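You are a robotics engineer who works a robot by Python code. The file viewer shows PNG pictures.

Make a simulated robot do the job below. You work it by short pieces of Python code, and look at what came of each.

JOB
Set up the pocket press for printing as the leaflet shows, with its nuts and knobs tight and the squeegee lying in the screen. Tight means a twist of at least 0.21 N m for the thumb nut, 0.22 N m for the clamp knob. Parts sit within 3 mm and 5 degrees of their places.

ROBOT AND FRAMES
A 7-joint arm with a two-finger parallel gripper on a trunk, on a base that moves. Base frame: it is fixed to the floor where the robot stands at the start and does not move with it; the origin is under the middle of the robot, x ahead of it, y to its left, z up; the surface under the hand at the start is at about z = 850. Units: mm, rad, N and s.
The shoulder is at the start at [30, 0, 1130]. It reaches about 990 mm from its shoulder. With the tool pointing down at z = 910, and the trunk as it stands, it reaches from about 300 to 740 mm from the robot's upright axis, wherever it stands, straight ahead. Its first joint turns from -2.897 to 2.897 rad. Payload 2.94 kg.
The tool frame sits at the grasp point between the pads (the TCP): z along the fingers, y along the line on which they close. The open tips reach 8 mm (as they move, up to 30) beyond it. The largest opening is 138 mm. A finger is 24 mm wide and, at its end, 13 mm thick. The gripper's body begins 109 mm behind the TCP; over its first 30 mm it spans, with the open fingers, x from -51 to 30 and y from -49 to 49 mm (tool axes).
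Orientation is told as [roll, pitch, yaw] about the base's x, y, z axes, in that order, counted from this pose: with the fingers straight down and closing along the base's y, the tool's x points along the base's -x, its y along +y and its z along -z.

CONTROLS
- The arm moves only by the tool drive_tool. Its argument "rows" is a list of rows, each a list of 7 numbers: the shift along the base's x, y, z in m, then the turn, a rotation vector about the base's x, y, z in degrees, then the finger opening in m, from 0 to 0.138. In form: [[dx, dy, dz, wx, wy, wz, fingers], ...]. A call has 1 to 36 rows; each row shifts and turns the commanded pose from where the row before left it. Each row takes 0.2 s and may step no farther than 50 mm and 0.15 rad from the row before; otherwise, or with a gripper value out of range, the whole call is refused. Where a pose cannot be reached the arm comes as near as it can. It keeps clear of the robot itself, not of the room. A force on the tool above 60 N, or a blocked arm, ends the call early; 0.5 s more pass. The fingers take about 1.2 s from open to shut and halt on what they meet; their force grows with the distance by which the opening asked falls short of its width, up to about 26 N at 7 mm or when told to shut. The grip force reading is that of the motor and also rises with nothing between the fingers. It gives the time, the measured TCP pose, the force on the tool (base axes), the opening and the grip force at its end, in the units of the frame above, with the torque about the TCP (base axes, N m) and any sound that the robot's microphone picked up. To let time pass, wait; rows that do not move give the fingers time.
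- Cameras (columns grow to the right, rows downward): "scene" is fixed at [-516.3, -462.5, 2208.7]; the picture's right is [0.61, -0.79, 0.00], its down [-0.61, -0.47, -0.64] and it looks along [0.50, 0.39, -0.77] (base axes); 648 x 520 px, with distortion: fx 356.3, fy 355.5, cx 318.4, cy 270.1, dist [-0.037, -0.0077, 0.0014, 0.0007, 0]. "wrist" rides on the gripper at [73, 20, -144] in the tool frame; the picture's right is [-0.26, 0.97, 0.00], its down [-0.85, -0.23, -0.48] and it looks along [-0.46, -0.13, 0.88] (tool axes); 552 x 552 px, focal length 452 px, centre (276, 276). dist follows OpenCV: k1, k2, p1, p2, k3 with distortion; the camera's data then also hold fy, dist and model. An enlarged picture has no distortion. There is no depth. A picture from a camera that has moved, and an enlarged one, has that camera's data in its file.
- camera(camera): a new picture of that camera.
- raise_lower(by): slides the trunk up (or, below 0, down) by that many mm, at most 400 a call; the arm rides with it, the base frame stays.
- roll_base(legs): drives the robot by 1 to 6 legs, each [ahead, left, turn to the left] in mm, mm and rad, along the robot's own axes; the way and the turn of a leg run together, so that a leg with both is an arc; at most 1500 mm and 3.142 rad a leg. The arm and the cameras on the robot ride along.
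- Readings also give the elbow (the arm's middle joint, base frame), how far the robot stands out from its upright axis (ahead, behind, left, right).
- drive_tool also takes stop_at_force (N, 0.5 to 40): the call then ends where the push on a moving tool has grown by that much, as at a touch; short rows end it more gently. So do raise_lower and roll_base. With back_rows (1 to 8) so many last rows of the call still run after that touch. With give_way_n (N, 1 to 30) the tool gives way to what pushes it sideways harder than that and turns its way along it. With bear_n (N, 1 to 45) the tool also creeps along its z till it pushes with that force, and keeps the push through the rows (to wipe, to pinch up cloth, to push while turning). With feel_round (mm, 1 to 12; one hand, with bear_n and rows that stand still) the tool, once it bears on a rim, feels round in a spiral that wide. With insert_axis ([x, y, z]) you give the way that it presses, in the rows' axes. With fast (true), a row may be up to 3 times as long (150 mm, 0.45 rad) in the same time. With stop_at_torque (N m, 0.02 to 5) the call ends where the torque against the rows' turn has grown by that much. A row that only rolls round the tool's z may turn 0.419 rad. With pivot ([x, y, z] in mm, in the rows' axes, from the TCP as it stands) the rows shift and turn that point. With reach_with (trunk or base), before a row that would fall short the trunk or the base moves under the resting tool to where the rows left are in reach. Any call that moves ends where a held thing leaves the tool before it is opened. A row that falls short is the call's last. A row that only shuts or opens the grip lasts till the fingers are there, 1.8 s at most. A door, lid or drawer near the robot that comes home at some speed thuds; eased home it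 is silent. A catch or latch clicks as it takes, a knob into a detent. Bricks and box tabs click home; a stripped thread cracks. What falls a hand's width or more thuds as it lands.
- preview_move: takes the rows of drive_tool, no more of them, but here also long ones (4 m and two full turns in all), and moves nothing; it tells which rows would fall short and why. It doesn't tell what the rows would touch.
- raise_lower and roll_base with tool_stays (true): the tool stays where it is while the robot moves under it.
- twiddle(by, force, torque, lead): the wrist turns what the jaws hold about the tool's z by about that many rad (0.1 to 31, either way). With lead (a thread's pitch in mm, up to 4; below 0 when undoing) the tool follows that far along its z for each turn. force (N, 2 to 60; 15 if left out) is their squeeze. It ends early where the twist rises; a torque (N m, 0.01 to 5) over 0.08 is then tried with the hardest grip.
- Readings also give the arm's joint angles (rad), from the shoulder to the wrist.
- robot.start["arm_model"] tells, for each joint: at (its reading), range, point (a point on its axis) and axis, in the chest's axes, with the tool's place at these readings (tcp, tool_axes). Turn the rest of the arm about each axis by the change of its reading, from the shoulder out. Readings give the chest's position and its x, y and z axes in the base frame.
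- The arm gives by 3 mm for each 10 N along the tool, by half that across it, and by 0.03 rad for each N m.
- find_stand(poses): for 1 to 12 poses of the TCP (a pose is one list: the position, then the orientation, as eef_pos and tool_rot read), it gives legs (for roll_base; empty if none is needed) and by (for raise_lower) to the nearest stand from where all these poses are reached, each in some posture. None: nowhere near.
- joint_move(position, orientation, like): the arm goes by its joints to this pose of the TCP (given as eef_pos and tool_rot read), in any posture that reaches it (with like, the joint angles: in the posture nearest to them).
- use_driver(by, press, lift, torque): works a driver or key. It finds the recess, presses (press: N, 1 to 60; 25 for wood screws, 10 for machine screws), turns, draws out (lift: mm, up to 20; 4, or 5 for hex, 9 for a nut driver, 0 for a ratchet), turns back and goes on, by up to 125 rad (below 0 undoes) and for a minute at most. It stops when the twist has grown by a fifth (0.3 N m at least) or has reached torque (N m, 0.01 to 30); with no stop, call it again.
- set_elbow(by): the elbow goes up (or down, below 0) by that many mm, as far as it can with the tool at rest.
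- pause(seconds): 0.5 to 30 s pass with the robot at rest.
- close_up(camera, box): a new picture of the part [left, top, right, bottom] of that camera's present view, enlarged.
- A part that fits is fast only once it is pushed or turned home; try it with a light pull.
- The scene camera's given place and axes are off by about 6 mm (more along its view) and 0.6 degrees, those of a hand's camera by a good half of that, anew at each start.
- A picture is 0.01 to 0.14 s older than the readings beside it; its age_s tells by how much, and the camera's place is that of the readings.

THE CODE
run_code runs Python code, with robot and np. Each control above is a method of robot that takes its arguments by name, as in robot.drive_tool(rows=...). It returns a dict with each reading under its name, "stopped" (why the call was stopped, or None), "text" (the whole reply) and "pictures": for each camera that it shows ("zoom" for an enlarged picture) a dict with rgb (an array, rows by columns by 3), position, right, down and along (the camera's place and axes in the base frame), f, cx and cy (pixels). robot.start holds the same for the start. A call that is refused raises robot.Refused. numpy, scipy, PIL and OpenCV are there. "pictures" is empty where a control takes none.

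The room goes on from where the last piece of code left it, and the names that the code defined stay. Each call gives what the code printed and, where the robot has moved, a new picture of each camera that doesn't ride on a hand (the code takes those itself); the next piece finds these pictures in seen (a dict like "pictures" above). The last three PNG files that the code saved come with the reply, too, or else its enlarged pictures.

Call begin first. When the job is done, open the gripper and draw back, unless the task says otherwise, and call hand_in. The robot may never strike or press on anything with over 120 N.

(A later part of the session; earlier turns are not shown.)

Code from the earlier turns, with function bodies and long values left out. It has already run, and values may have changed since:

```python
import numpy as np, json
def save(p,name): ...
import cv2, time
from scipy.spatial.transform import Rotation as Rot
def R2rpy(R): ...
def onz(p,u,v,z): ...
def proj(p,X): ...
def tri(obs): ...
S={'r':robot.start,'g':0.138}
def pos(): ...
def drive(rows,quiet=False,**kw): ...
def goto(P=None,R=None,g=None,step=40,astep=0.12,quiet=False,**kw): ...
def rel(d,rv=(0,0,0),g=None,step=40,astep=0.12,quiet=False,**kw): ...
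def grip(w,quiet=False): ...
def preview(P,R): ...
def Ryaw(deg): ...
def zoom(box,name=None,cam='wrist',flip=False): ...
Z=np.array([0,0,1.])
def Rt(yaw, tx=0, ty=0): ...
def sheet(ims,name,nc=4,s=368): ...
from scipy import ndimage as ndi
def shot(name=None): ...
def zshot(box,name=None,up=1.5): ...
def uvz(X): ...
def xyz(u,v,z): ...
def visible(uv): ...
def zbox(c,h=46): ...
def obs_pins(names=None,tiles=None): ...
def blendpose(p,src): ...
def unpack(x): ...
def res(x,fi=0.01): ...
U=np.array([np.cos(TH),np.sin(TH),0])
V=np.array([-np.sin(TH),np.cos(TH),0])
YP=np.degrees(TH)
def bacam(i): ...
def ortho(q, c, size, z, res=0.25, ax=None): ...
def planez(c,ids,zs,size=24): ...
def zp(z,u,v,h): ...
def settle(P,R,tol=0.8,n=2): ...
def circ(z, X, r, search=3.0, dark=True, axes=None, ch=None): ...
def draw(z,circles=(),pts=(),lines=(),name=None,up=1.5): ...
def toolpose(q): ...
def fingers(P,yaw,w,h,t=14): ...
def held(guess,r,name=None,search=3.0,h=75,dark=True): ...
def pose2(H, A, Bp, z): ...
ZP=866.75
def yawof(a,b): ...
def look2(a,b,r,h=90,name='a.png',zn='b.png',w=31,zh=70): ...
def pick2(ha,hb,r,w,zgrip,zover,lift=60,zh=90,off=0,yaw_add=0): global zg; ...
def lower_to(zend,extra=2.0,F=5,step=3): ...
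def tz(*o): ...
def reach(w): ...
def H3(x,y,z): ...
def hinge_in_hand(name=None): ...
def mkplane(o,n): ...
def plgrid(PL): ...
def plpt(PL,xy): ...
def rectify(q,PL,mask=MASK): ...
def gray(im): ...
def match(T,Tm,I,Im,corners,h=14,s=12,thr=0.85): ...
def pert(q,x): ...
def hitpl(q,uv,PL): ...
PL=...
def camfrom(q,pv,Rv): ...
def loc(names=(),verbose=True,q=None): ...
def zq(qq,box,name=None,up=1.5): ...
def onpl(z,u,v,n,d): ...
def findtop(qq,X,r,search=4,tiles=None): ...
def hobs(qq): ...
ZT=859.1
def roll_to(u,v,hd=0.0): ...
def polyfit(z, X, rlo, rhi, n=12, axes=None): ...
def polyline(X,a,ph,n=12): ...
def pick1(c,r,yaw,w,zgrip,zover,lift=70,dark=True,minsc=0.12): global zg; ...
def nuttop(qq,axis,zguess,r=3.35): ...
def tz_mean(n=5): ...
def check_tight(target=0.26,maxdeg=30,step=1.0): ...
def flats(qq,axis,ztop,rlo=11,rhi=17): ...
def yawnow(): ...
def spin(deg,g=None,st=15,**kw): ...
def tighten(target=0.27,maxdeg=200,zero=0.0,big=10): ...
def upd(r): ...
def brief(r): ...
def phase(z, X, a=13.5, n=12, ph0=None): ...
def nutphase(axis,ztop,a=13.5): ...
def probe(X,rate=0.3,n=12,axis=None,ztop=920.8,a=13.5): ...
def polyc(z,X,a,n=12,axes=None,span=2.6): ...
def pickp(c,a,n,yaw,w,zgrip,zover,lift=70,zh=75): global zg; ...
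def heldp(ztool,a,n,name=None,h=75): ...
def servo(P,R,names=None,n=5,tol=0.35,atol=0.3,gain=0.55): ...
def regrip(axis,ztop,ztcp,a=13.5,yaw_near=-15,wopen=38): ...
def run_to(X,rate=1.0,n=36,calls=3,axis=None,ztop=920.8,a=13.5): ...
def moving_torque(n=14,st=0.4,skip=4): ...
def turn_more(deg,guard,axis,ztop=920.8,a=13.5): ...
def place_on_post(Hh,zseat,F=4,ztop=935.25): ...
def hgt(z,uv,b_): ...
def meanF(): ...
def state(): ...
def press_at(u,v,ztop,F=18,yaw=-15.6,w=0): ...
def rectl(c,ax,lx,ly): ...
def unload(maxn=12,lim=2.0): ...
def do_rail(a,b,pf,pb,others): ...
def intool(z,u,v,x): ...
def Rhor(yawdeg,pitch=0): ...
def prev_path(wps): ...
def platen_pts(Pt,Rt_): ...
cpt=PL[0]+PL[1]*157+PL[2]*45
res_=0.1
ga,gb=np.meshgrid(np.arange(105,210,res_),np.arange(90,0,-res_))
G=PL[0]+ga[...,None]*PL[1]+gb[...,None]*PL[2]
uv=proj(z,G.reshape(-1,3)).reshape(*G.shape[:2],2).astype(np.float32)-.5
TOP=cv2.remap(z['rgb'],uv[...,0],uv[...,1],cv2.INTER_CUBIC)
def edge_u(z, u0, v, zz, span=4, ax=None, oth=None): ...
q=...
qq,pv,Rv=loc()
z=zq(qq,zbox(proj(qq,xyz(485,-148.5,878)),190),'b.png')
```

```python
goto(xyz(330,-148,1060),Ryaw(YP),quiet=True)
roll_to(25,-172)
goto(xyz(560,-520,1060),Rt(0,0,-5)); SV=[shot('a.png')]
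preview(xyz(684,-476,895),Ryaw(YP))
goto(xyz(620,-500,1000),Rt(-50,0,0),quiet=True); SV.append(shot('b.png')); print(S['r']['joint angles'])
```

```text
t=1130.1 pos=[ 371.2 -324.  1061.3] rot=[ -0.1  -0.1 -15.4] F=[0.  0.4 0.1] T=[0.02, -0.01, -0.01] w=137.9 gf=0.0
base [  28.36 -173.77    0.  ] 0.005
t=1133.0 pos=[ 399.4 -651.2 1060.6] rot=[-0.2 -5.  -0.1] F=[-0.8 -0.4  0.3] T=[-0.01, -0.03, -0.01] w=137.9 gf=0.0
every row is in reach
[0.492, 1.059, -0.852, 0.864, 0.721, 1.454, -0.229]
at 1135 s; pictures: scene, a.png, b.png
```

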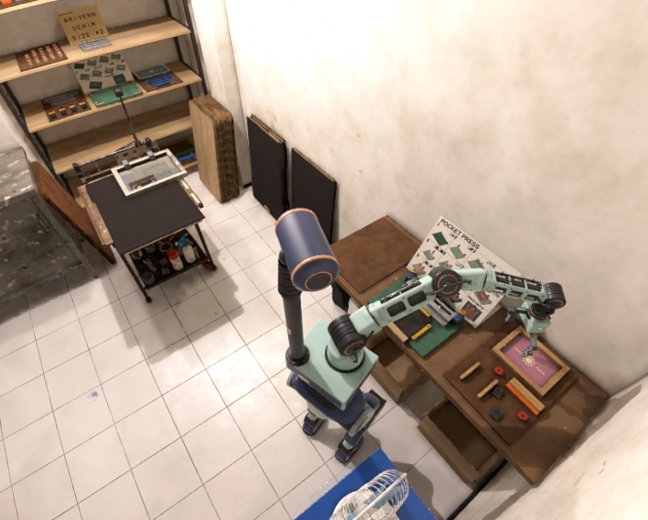

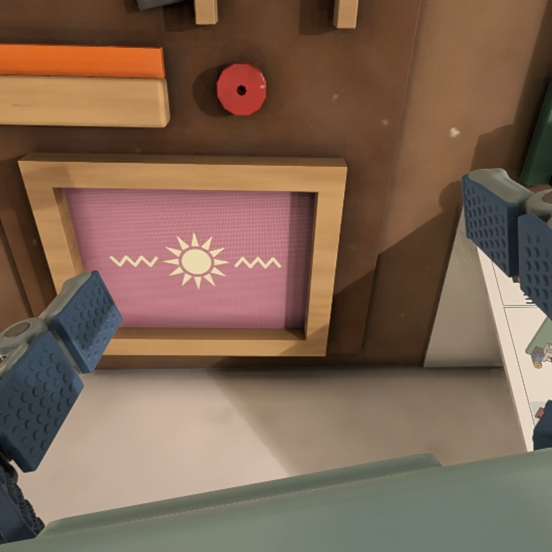

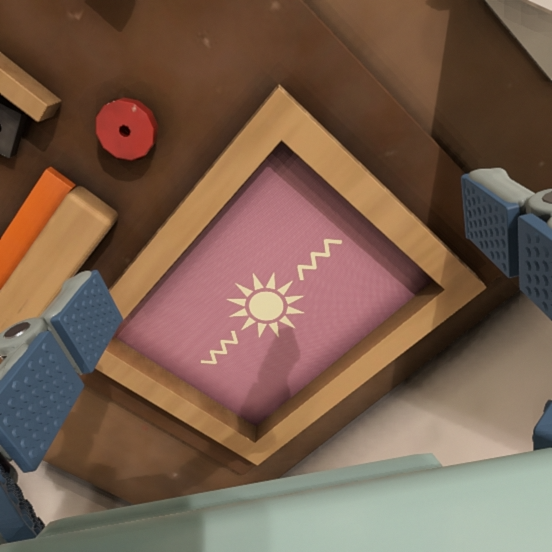

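```python
SC={}
for k,(a,b) in dict(oFL=((347,167),(279,90)),iFL=((316,192),(282,140)),oBL=((326,355),(486,287)),iBL=((305,340),(443,289))).items():
    SC[k],e=tri([(SV[0],*a),(SV[1],*b)]); print(k,uvz(SC[k]),e)
print([uvz(onz(SV[0],*uv,879.1))[:2] for uv in [(18,160),(347,167),(326,355),(54,187),(316,192),(305,340)]],[uvz(onz(SV[1],*uv,879.1))[:2] for uv in [(279,90),(486,287),(258,465),(282,140),(443,289),(256,441)]])
z=zshot([170,200,380,410]); cS=onz(SV[1],267,305,860); print(uvz(cS))
im=ortho(z,cS,170,860,0.2); save(im[250:600],'a.png')
goto(xyz(540,-150,1060),Rt(0,0,-25),quiet=True)
qq,pv,Rv=loc()
def leafrect(a0,a1,b0,b1,res_=0.1):
    cpt=PL[0]+PL[1]*(a0+a1)/2+PL[2]*(b0+b1)/2; z=zq(qq,zbox(proj(qq,cpt),70))
    ga,gb=np.meshgrid(np.arange(a0,a1,res_),np.arange(b1,b0,-res_)); G=PL[0]+ga[...,None]*PL[1]+gb[...,None]*PL[2]
    uv=proj(z,G.reshape(-1,3)).reshape(*G.shape[:2],2).astype(np.float32)-.5
    return cv2.remap(z['rgb'],uv[...,0],uv[...,1],cv2.INTER_CUBIC)
save(leafrect(115,185,100,150,0.07),'b.png'); save(qq,'c.png')
```

```text
oFL [ 589.88 -464.85  880.14] [0.54 0.54]
iFL [ 609.85 -485.65  876.97] [0.7 0.7]
oBL [ 775.99 -469.34  882.53] [0.24 0.24]
iBL [ 757.26 -489.74  880.69] [0.5 0.5]
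[array([ 582.62, -704.11]), array([ 589.89, -464.28]), array([ 778.95, -468.69]), array([ 603.59, -683.86]), array([ 609.48, -486.38]), array([ 759.27, -489.79])] [array([ 590.32, -465.34]), array([ 778.92, -469.81]), array([ 773.23, -709.86]), array([ 609.06, -484.79]), array([ 757.83, -489.72]), array([ 753.19, -687.76])]
[ 681.56 -587.05  860.  ]
  loc [ 0.57 -0.2  -0.17 -0.33 -0.02  0.82] n 205 res 0.14 {}
at 1138 s; pictures: scene, a.png, b.png, c.png
```

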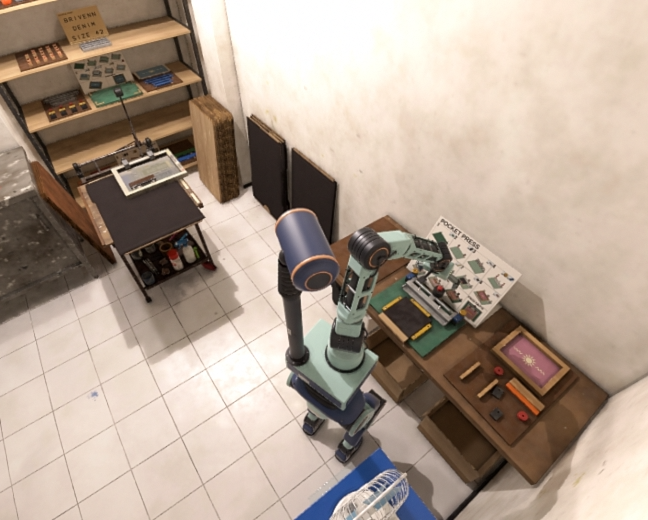

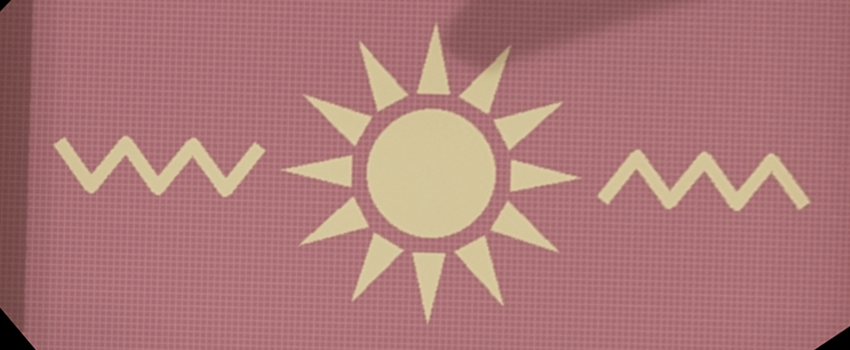

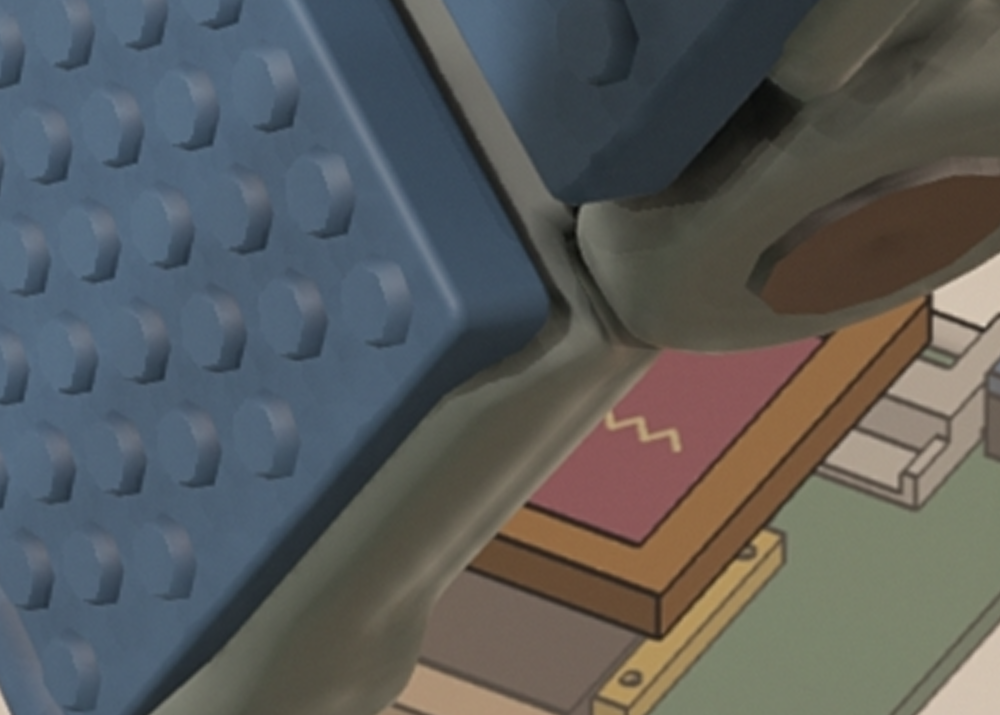

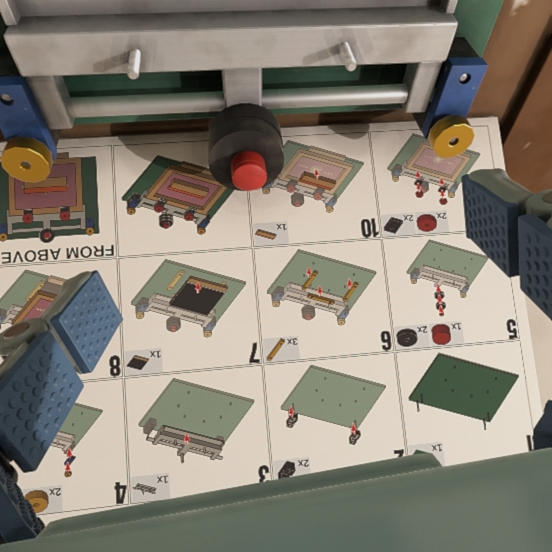

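```python
SYAW=YP-1.45; sf=np.array([np.cos(np.radians(SYAW)),np.sin(np.radians(SYAW)),0]); sl=np.cross(Z,sf)
Sg=xyz(684.2,-477,879.3); Rs_=Ryaw(SYAW)
goto(xyz(540,-400,1040),Rs_,g=32,quiet=True); goto(xyz(650,-470,960),Rs_,quiet=True,step=25); goto(Sg+[0,0,45],Rs_,step=15,quiet=True); settle(Sg+[0,0,45],Rs_)
q=shot(); Pt,Rt_=toolpose(q)
def frame_lines(c,f,l,zz=0):
    return [[c+f*a*lx+l*b*ly+Z*zz for a,b in [(-1,-1),(1,-1),(1,1),(-1,1),(-1,-1)]] for lx,ly in [(95,120),(75,100)]]
Sc=Sg-sl*110
draw(q,lines=frame_lines(Sc,sf,sl),name='a.png'); print(uvz(Pt-Sg))
```

```text
[-0.98 -0.56 44.89]
at 1144 s; pictures: scene, a.png
```

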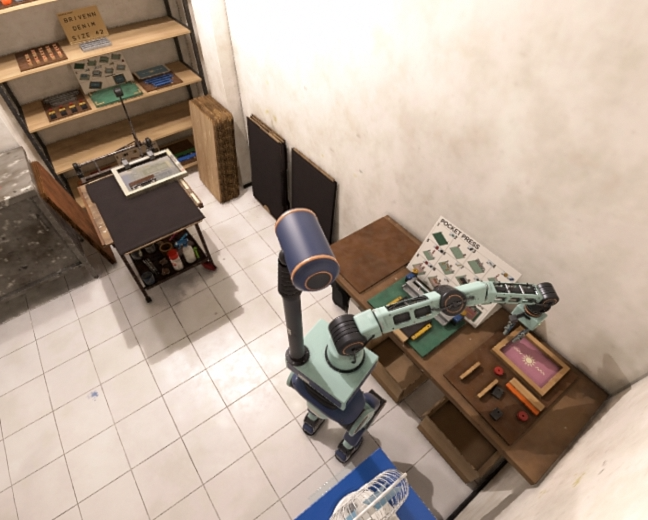

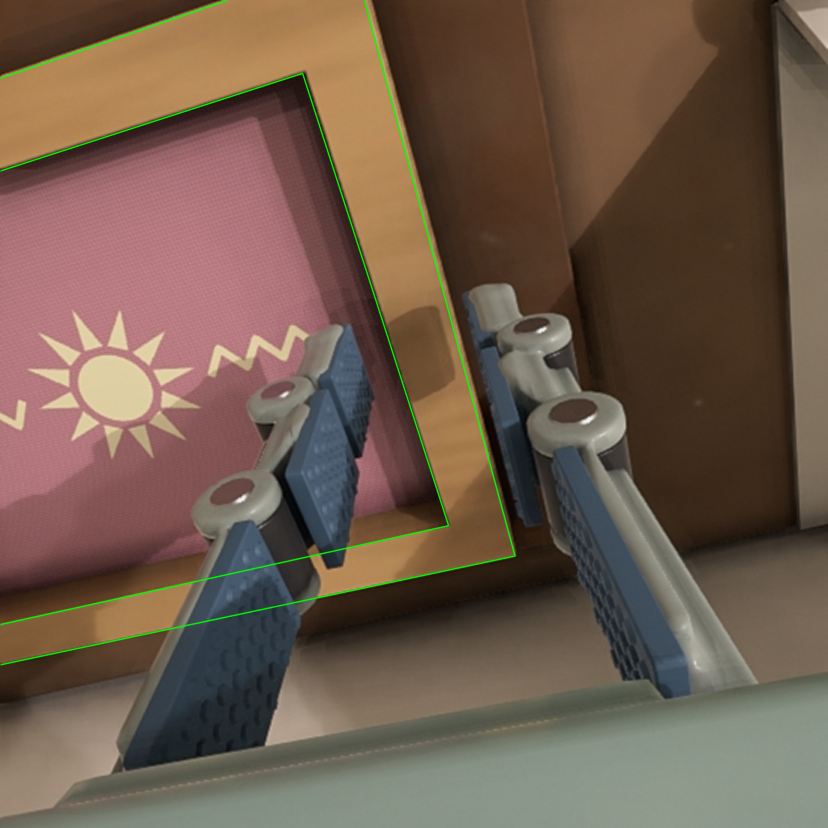

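```python
d=Sg-Pt; d[2]=0; rel(d*0.6,quiet=True)
r=rel((0,0,892.8-Pt[2]),step=4,stop_at_force=3)
if not r['stopped']:
    grip(0); qg=shot(); Pg,Rg=toolpose(qg); draw(qg,lines=frame_lines(Sc,sf,sl),name='a.png',up=1.2)
    rel((0,0,20),step=3); print(meanF(),S['r']['ft_torque'])
    q=shot(); Pt,Rt_=toolpose(q); Fp=Rg.T@(Sc-Pg); FR=Rg.T@np.array([sf,sl,Z]).T
    A=Rt_@FR; draw(q,lines=[[Pt+Rt_@Fp+A@np.array([a*lx,b*ly,0]) for a,b in [(-1,-1),(1,-1),(1,1),(-1,1),(-1,-1)]] for lx,ly in [(95,120),(75,100)]],name='b.png',up=1.2)
    zoom([480,310,580,410],'c.png',cam='scene')
```

```text
t=1146.2 pos=[ 530.3 -642.3  893.7] rot=[ -0.1   0.  -17. ] F=[-0.5 -0.6  0. ] T=[-0.01, 0.01, 0.01] w=31.6 gf=0.1
t=1147.0 pos=[ 530.3 -642.3  893.8] rot=[ -0.2   0.  -17. ] F=[0.4 0.  0.1] T=[0.0, -0.07, -0.02] w=19.9 gf=26.0 meanF=[0.04, -0.11, -0.16]
t=1148.6 pos=[ 531.1 -642.7  913.1] rot=[  0.3   0.1 -17.1] F=[ 0.3  0.8 -1.7] T=[0.22, -0.06, 0.02] w=19.9 gf=25.7
[-0.07  0.36 -2.4 ] [0.21, -0.08, 0.02]
at 1149 s; pictures: scene, a.png, b.png, c.png
```

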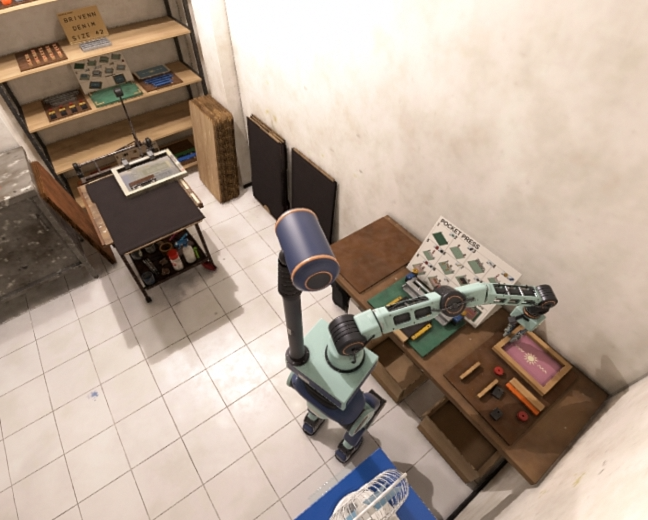

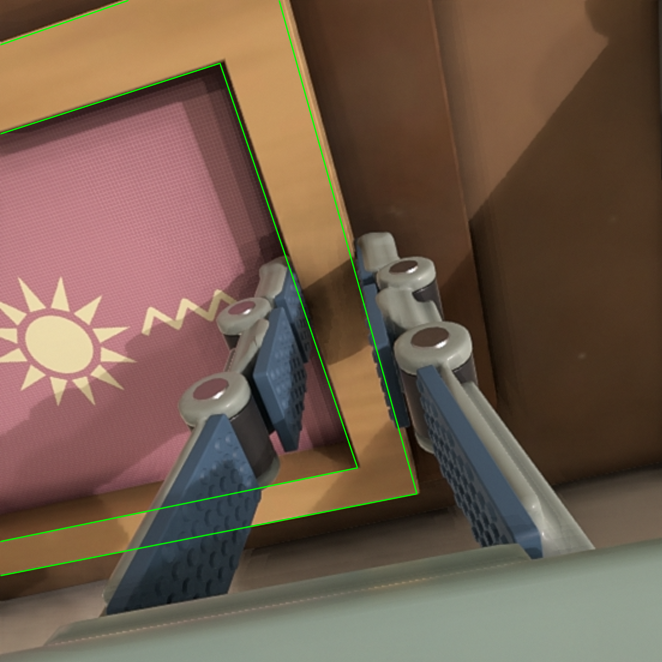

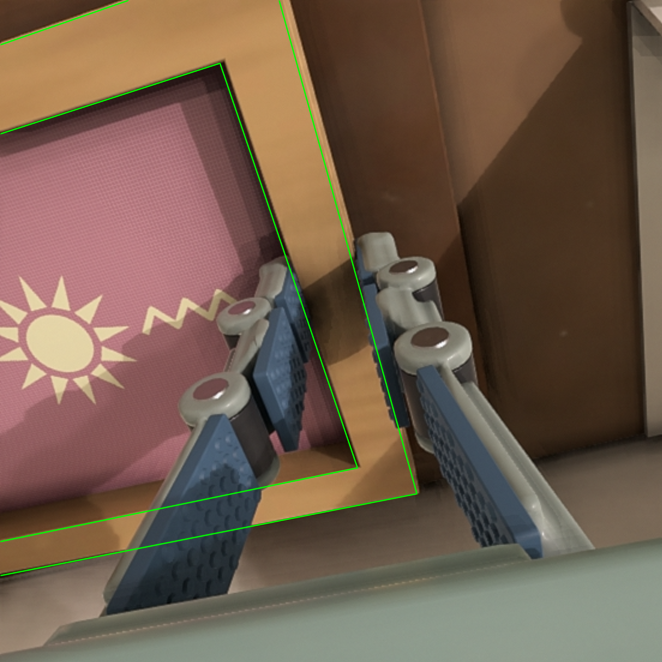

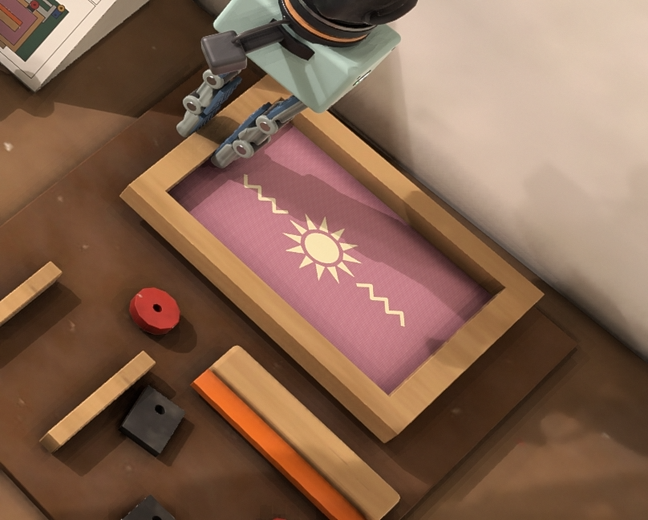

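```python
def edge_off(z,P0,nrm,tan,span=2.5,hl=5):
    ss=np.arange(-span,span,0.04); ts=np.arange(-hl,hl,0.25)
    G=P0+ss[None,:,None]*nrm+ts[:,None,None]*tan
    uv=proj(z,G.reshape(-1,3)).reshape(len(ts),len(ss),2).astype(np.float32)-.5
    I=np.log(cv2.remap(z['rgb'],uv[...,0],uv[...,1],cv2.INTER_LINEAR).astype(float)+12).mean(0); I=ndi.gaussian_filter1d(I,3,axis=0)
    g=np.linalg.norm(I[2:]-I[:-2],axis=1); return round(float(ss[1:-1][g.argmax()]),2)
def frame_edges(q):
    Pt,Rt_=toolpose(q); A=Rt_@FR; o=Pt+Rt_@Fp; out={}
    for nm,(p_,n_,t_) in dict(inF=((-65,100,0),1,0),inM=((-25,100,0),1,0),inR=((60,100,0),1,0),outF=((-65,120,0),1,0),outR=((85,120,0),1,0),front=((-75,70,0),0,1),rear=((95,100,0),0,1)).items():
        X_=o+A@np.array(p_,float); z=zq(q,zbox(proj(q,X_))); out[nm]=edge_off(z,X_,A[:,n_],A[:,t_])
    return out
rel((0,0,70),step=15,quiet=True)
goto(xyz(560,-470,990),step=20,quiet=True)
q=shot(); print(frame_edges(q))
def sunc(q):
    Pt,Rt_=toolpose(q); A=Rt_@FR; X_=Pt+Rt_@Fp+A@np.array([0,0,-19.3]); z=dict(q); c,s=circ(z,X_,13,dark=False,axes=A,ch=1); return A.T@(c-X_)
print(sunc(qg),sunc(q))
save(q,'a.png')
```

```text
{'inF': 1.3, 'inM': 1.22, 'inR': 1.06, 'outF': 0.74, 'outR': 1.7, 'front': -0.22, 'rear': -0.3}
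[ 0.27 -0.21 -0.  ] [-0.23  0.8   0.  ]
at 1153 s; pictures: scene, a.png
```

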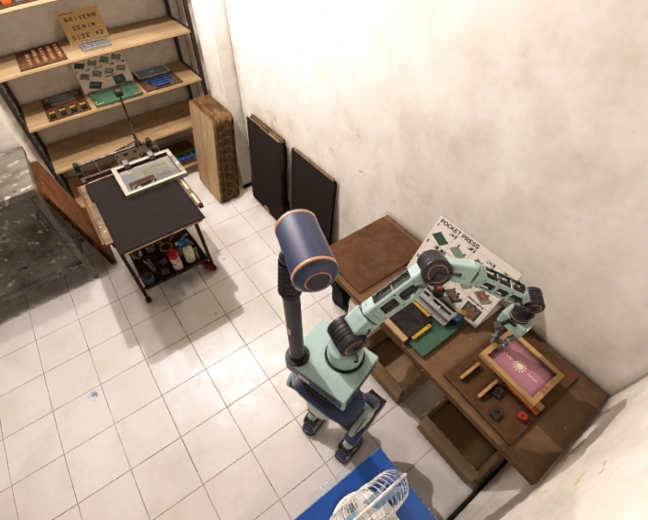

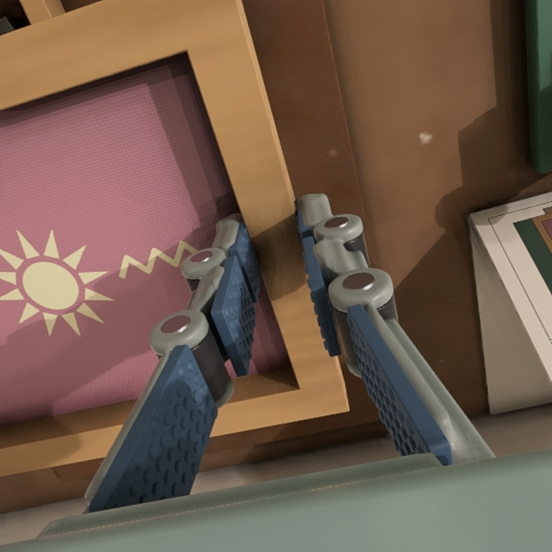

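```python
print(Fp+FR@np.array([0,110,0]),FR)
bar=Fp+FR@np.array([0,110.,0])+FR@np.array([-0.25,1.0,0]); print(bar)
FR=FR@Rot.from_euler('x',0.6,degrees=True).as_matrix(); Fp=bar-FR@np.array([0,110.,0])
print(frame_edges(shot()))
FC=xyz(437.1,-149.2,878.9+20.2)
Rf=np.array([U,V,Z]).T@FR.T; Pf=FC-Rf@Fp; print(uvz(Pf),np.degrees(R2rpy(Rf)))
goto(xyz(425,-440,990),Rf,step=20,quiet=True); goto(xyz(425,-40,990),Rf,step=25,quiet=True)
goto(Pf-U*8+[0,0,16],Rf,step=10); settle(Pf-U*8+[0,0,16],Rf)
qq,pv,Rv=loc(); save(qq,'a.png'); print(uvz(pv-Pf),np.degrees(Rot.from_matrix(Rv@Rf.T).as_rotvec()))
zoom([365,265,475,365],'b.png',cam='scene')
```

```text
[-0.63 -0.98 14.9 ] [[-1.  0.  0.]
 [ 0.  1. -0.]
 [-0. -0. -1.]]
[-0.38  0.02 14.9 ]
{'inF': 0.26, 'inM': 0.18, 'inR': 0.02, 'outF': 1.54, 'outR': 0.74, 'front': 0.02, 'rear': 0.06}
[436.73 -39.02 914.  ] [ -0.77   0.04 -15.61]
t=1160.4 pos=[ 400.5 -152.6  930.1] rot=[ -0.9  -0.1 -15.5] F=[-0.5 -0.5 -1.8] T=[0.21, -0.07, 0.02] w=19.9 gf=25.5
  loc [0. 0. 0. 0. 0. 0.] n 0 res 0.00 {}
[-8.26 -0.74 16.92] [-0.19 -0.11  0.09]
at 1161 s; pictures: scene, a.png, b.png
```

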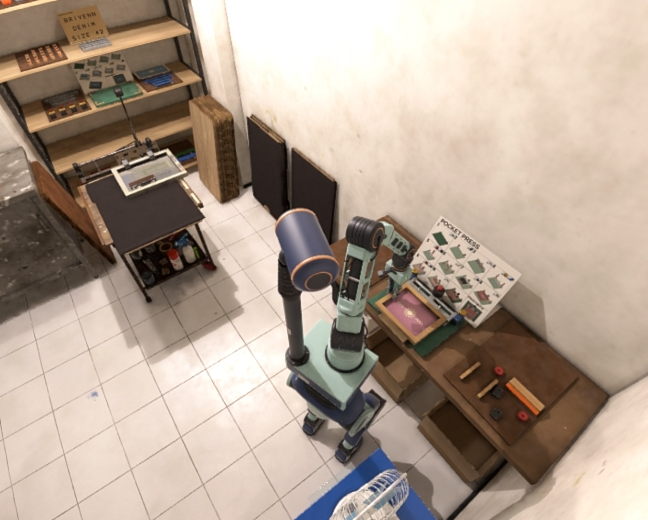

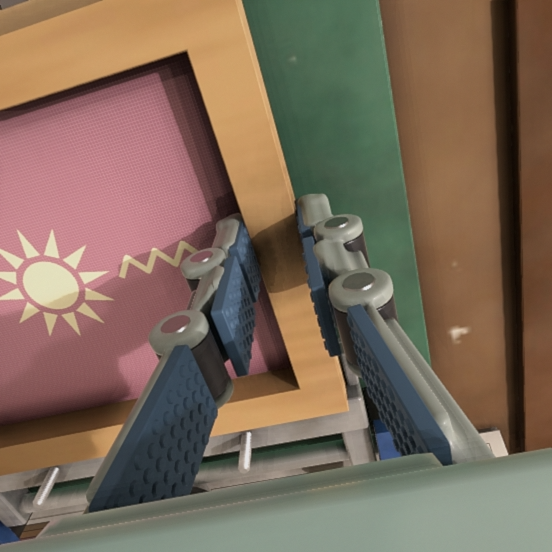

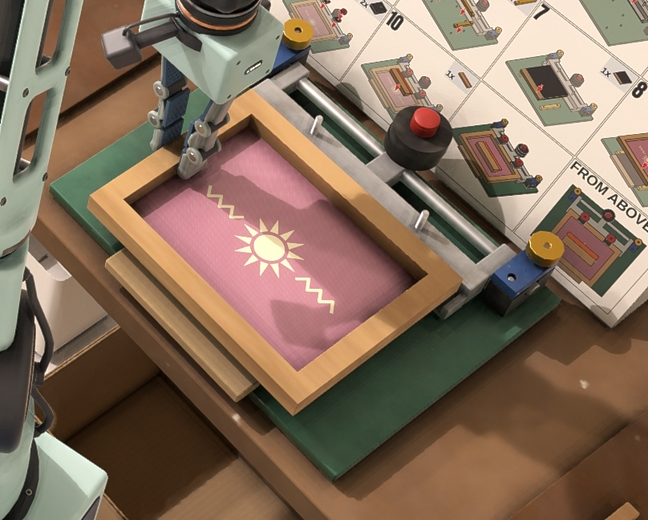

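```python
SLt=xyz(544.3,-89.1,923.1)
def relloc():
    q=shot(); z,uv,scv=findtop(q,SLt,2.2); d=SLt-onz(z,*uv,923.1); Pt,Rt_=toolpose(q); return q,Pt+d*[1,1,0],Rt_,scv,z,uv
for i in range(4):
    q,pv,Rv,scv,z,uv=relloc(); e=uvz(Pf-pv); rv=np.degrees(Rot.from_matrix(Rf@Rv.T).as_rotvec()); print(e,rv,scv)
    # side error at the frame's rear edge
    ev=e[1]+np.radians(rv[2])*85
    if abs(ev)<0.3 and abs(rv[2])<0.25: break
    rel(V*e[1]*0.6,rv*0.5,quiet=True)
im=z['rgb'].copy(); cv2.circle(im,(int(uv[0]),int(uv[1])),3,(255,0,0),-1); save(im,'a.png')
e=lower_to(Pf[2],extra=2,F=2.5,step=1.2); print(meanF(),S['r']['ft_torque'])
q,pv,Rv,scv,z,uv=relloc(); print(uvz(Pf-pv)); save(q,'b.png'); zoom([365,265,475,365],'c.png',cam='scene')
```

```text
[  9.07  -0.64 -16.92] [ 0.19  0.11 -0.09] 28.817028
[  9.4    0.06 -16.85] [-0.3  -0.21 -0.12] 33.85759
t=1165.4 pos=[ 401.4 -153.3  916. ] rot=[ -0.9   0.1 -15.4] F=[-0.6 -0.1 -1.5] T=[0.01, -0.04, 0.03] w=19.9 gf=26.0
  STOPPED: stopped in row 14: the force on the tool changed by as much as was ask
height over seat 1.9991370134840736
[-0.12  0.18 -0.94] [0.05, -0.08, 0.01]
[ 6.79  0.51 -1.68]
at 1166 s; pictures: scene, a.png, b.png, c.png
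```

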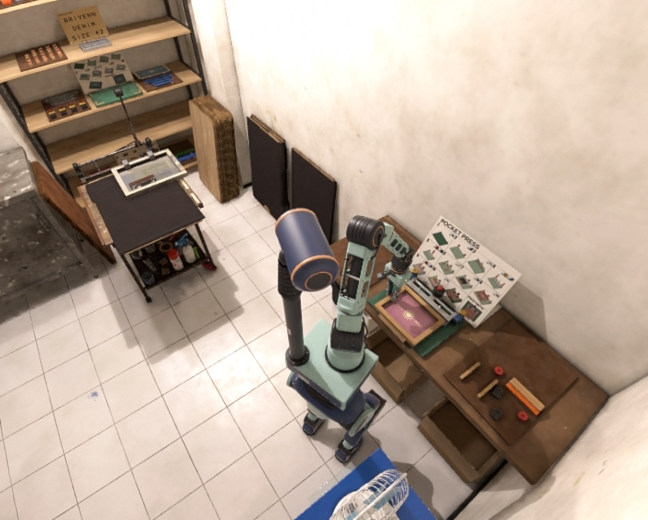

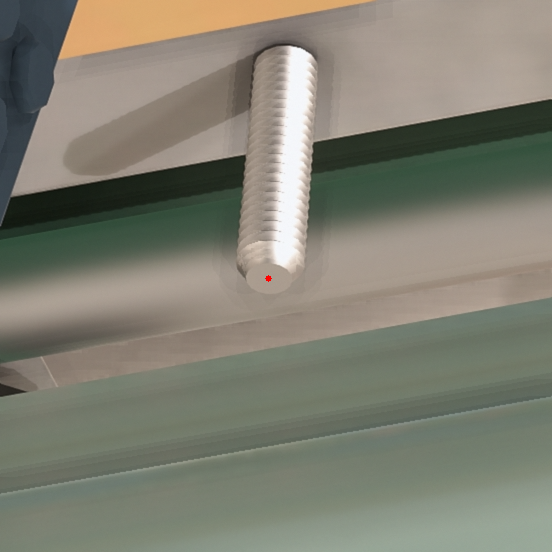

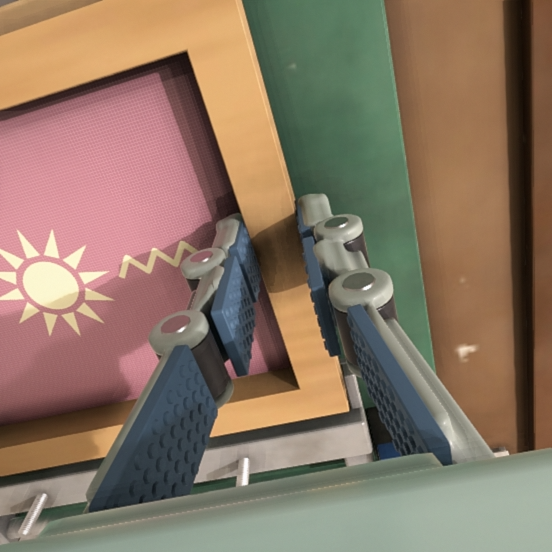

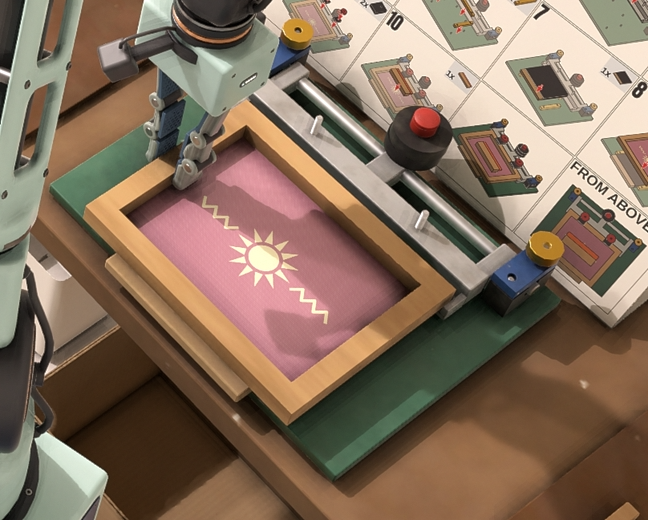

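```python
rel((0,0,1.2),quiet=True)
r=rel(U*9,step=0.8,stop_at_force=2.5); q,pv,Rv,scv,z,uv=relloc(); print(uvz(Pf-pv),meanF(),S['r']['ft_torque'])
if r['stopped']: rel(-U*0.4,quiet=True)
r=rel((0,0,-4),step=0.8,stop_at_force=2.5); print(meanF(),S['r']['ft_torque'])
q,pv,Rv,scv,z,uv=relloc(); print(uvz(Pf-pv))
drive([[0,0,0,0,0,0,0.024],[0,0,0,0,0,0,0.028],[0,0,0,0,0,0,0.032]],quiet=True); rel((0,0,70),step=12,quiet=True)
goto(xyz(470,-148,1030),Rt(0,0,10),g=138,quiet=True)
qq,pv,Rv=loc(); draw(qq,lines=frame_lines(FC,U,V),name='a.png')
zoom([365,265,475,365],'c.png',cam='scene')
```

```text
t=1169.5 pos=[ 409.5 -153.4  917.5] rot=[ -0.4   0.2 -15.6] F=[-1.   0.9 -1.3] T=[0.02, -0.08, -0.01] w=19.9 gf=26.0
[-1.03 -4.87 -3.4 ] [ 0.14 -0.12 -2.14] [0.15, -0.06, -0.01]
t=1171.5 pos=[ 410.8 -154.3  916.3] rot=[ -0.9   0.2 -15.5] F=[-0.6  0.4 -1.9] T=[0.08, -0.04, -0.05] w=19.9 gf=26.0
  STOPPED: stopped in row 4: the force on the tool changed by as much as was aske
[-0.04  0.28 -1.48] [0.08, -0.07, -0.06]
[-1.22 -4.4  -2.59]
  loc [-0.39  0.08 -0.03  0.28  0.1  -0.17] n 71 res 0.10 {}
at 1176 s; pictures: scene, a.png, c.png
```

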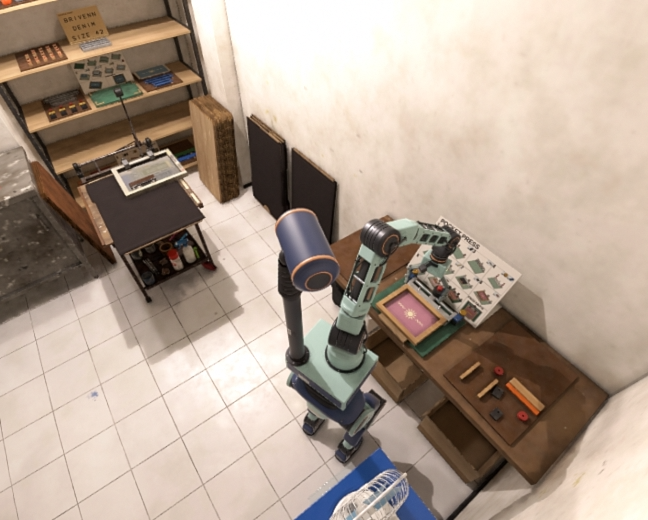

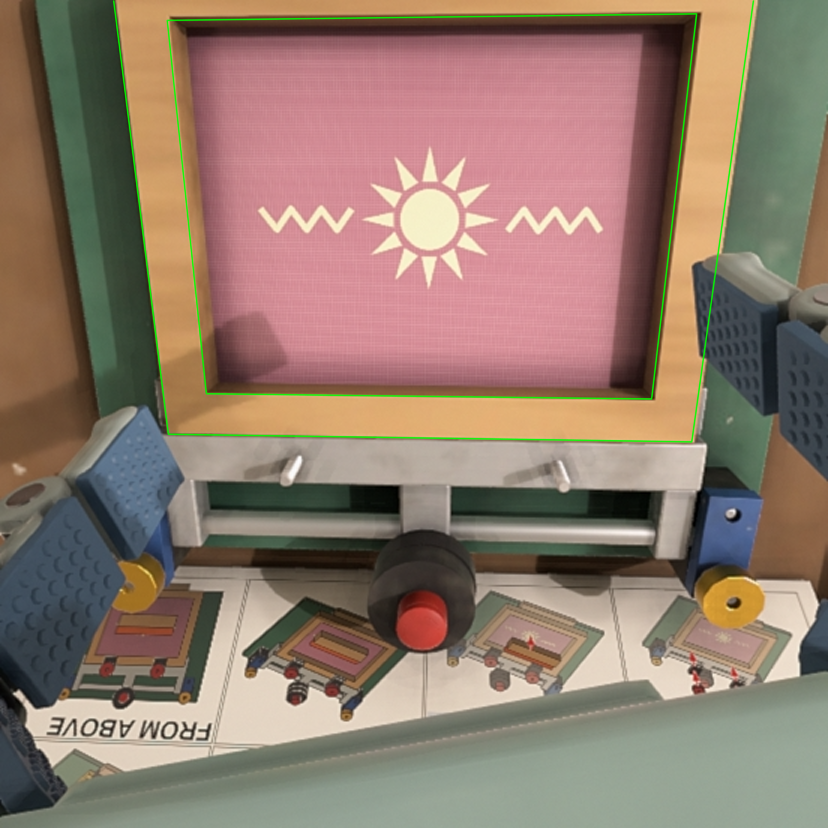

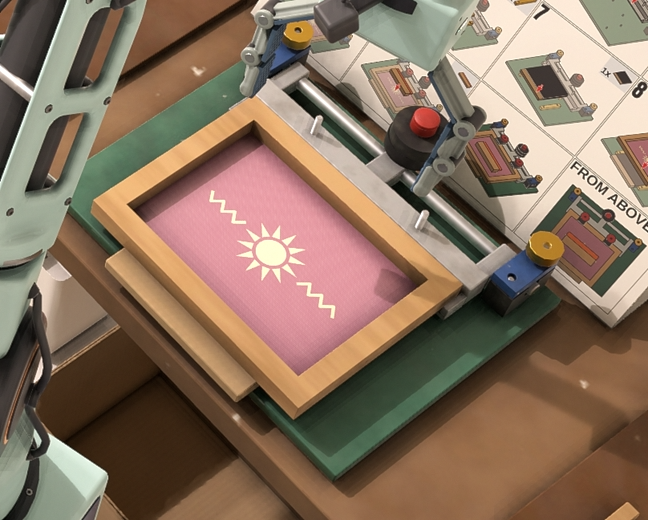

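```python
ST={'sL':xyz(544.3,-89.1,923.1),'sR':xyz(543.8,-209.4,923.4)}; SO={k:[] for k in ST}; tl=[]
def sobs(qq):
    for k in ST:
        if not visible(proj(qq,ST[k])): continue
        z,uv,scv=findtop(qq,ST[k],2.2,tiles=tl); SO[k].append((z,*uv)); print(k,uvz(onz(z,*uv,923.2)),scv)
sobs(qq); q_a=qq; za=zq(qq,zbox(proj(qq,xyz(522,-30,895)),50)); zb=zq(qq,zbox(proj(qq,xyz(522,-268,895)),50))
goto(xyz(545,-190,1010),Rt(75,0,0),quiet=True); qq,pv,Rv=loc(); sobs(qq); zc=zq(qq,zbox(proj(qq,xyz(522,-30,895)),50)); zd=zq(qq,zbox(proj(qq,xyz(522,-268,895)),50))
goto(xyz(545,-130,1010),Rt(-105+30,0,0),quiet=True); qq,pv,Rv=loc(); sobs(qq); ze=zq(qq,zbox(proj(qq,xyz(522,-30,895)),50)); zf2=zq(qq,zbox(proj(qq,xyz(522,-268,895)),50))
for k in ST: X_,e=tri(SO[k]); print(k,uvz(X_),e); ST[k]=X_
sheet([draw(z_,lines=frame_lines(FC,U,V),up=1) for z_ in (za,zc,ze,zb,zd,zf2)],'a.png',nc=3,s=400)
```

```text
sL [544.49 -89.2  923.2 ] 50.18407
sR [ 544.03 -209.55  923.2 ] 48.511017
  loc [-0.21 -1.28  0.96 -0.21  0.08  0.46] n 89 res 0.15 {}
sL [544.41 -88.96 923.2 ] 54.978516
sR [ 543.99 -209.47  923.2 ] 53.355247
  loc [-0.86 -0.74  0.14  0.2   0.32 -0.21] n 70 res 0.15 {}
sL [544.46 -89.37 923.2 ] 46.31991
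sR [ 544.01 -209.82  923.2 ] 51.314476
sL [544.38 -89.29 923.59] [0.06 0.03 0.06]
sR [ 543.95 -209.54  923.52] [0.09 0.02 0.07]
at 1184 s; pictures: scene, a.png
```

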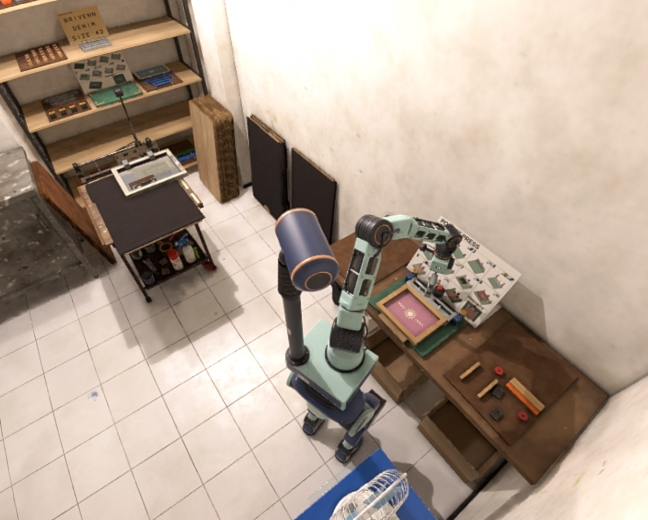

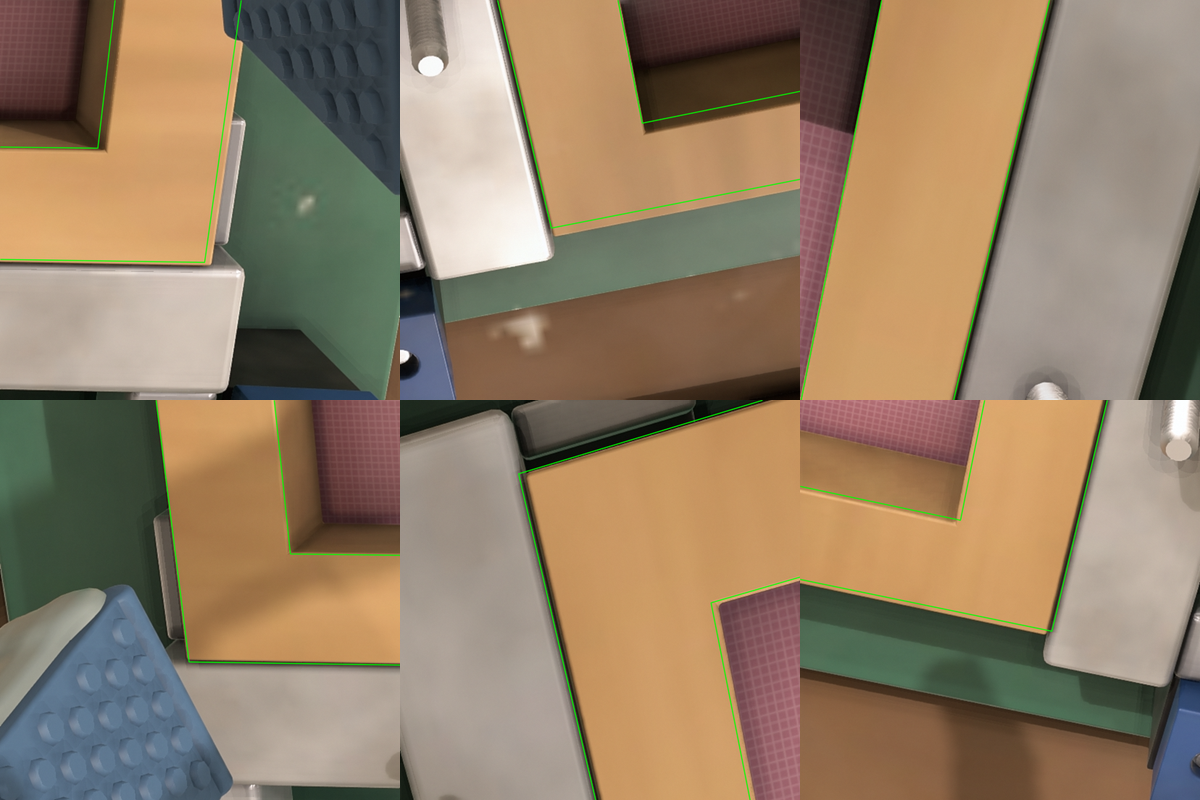

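```python
goto(xyz(450,-400,1030),Ryaw(-15),quiet=True); goto(xyz(450,-620,1000),Ryaw(0))
q=shot('a.png'); CV=[q]; z=zshot(zbox(proj(q,xyz(430,-615,866)),110),'b.png',up=1.8); CVz=[z]
goto(xyz(440,-590,990),Ryaw(-120),quiet=True); q=shot(); CV.append(q); z=zshot(zbox(proj(q,xyz(430,-615,866)),110),'c.png',up=1.8); CVz.append(z)
```

```text
t=1187.5 pos=[ 265.3 -717.9  998.6] rot=[ 0.4  0.1 -0.2] F=[-0.4  0.3  0.1] T=[0.0, 0.01, -0.02] w=138.0 gf=0.0
at 1192 s; pictures: scene, a.png, b.png, c.png
```

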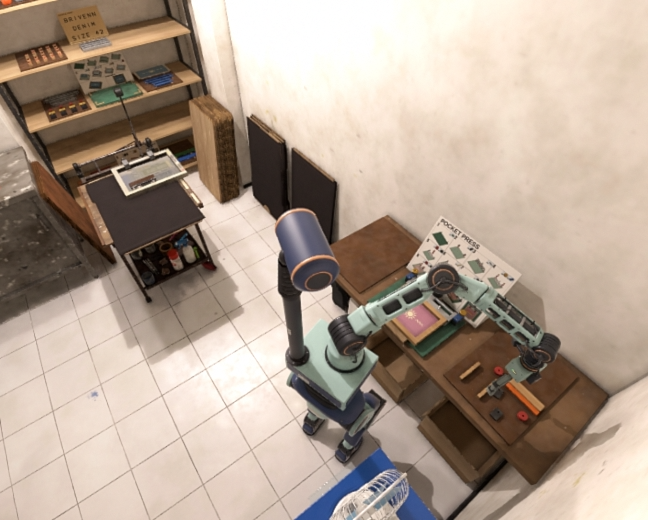

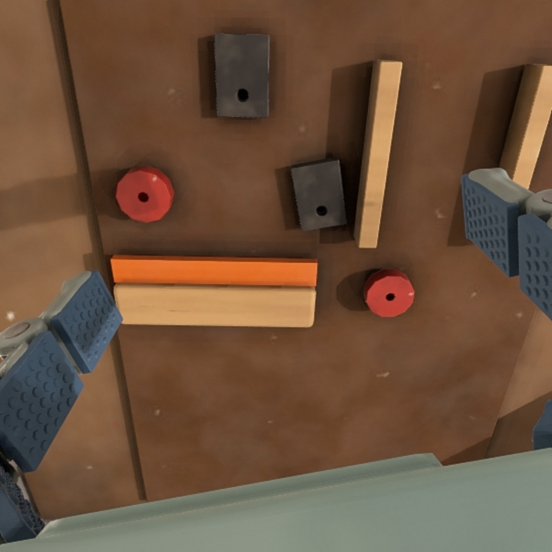

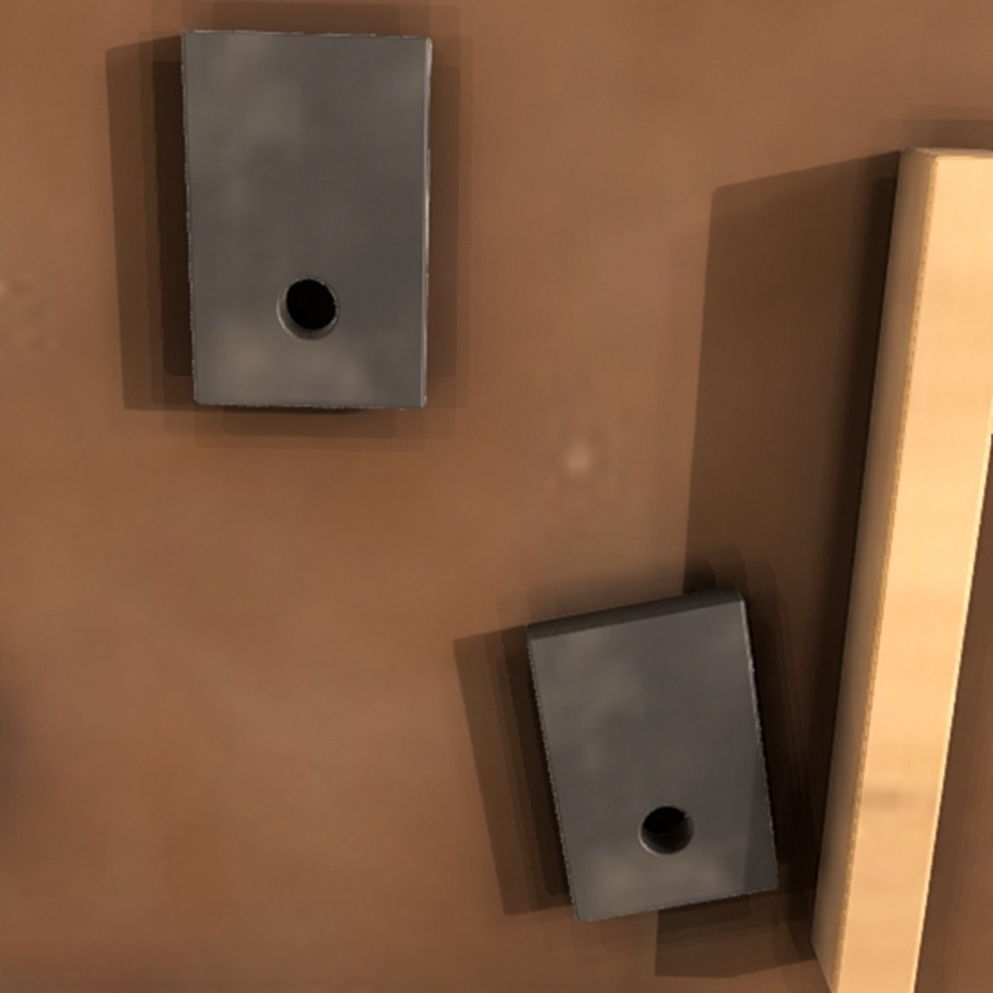

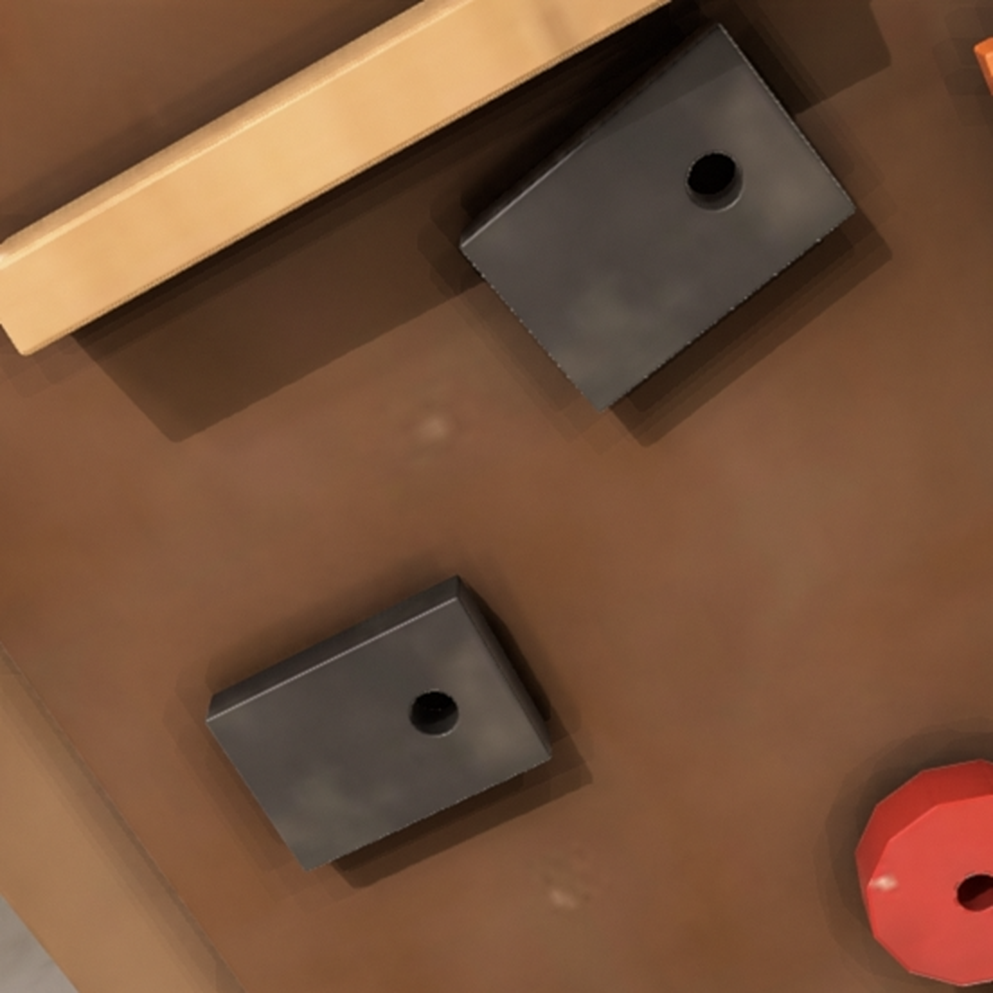

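```python
a_,b_=CVz; CP={}
for k,(p1,p2) in dict(h1=((308,308),(434,712)),FR1=((182,33),(308,869)),FL1=((431,40),(208,720)),BL1=((426,408),(458,598)),BR1=((195,404),(551,757)),
   h2=((666,830),(714,182)),FR2=((528,640),(601,411)),FL2=((744,599),(460,246)),BL2=((778,888),(720,24)),BR2=((579,921),(855,211))).items():
    CP[k],e=tz((a_,*p1),(b_,*p2)); print(k,uvz(CP[k]),e)
print('batten',[uvz(onz(CV[0],*uv,881))[:2] for uv in [(379,61),(360,247)]],uvz(zp(a_,813,945,ZT)))
print('knobs',uvz(onz(CV[0],143,197,873)),uvz(onz(CV[0],390,297,873)))
print('squeegee',[uvz(onz(CV[0],*uv,h))[:2] for uv,h in [((111,256),870),((317,259),870),((114,288),875),((316,291),875),((313,327),875)]])
```

```text
h1 [ 405.76 -639.26  868.36] [0.01 0.01]
FR1 [ 374.79 -653.35  867.67] [0.09 0.09]
FL1 [ 375.8  -623.42  868.88] [0.3 0.3]
BL1 [ 418.05 -624.52  869.41] [0.25 0.25]
BR1 [ 417.32 -654.4   868.51] [0.08 0.08]
h2 [ 476.19 -590.52  868.92] [0. 0.]
FR2 [ 448.85 -610.72  867.89] [0.08 0.08]
FL2 [ 443.25 -581.38  868.46] [0.15 0.15]
BL2 [ 485.51 -573.64  868.18] [0.01 0.01]
BR2 [ 490.41 -602.84  868.85] [0.16 0.16]
batten [array([ 387.62, -564.8 ]), array([ 496.65, -565.76])] [ 498.56 -566.1   859.1 ]
knobs [ 464.9  -703.88  873.  ] [ 539.48 -539.56  873.  ]
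squeegee [array([ 507.51, -732.62]), array([ 510.61, -592.19]), array([ 529.78, -732.93]), array([ 533.06, -592.44]), array([ 563.52, -593.48])]
at 1192 s; pictures: none, as the robot has not moved
```

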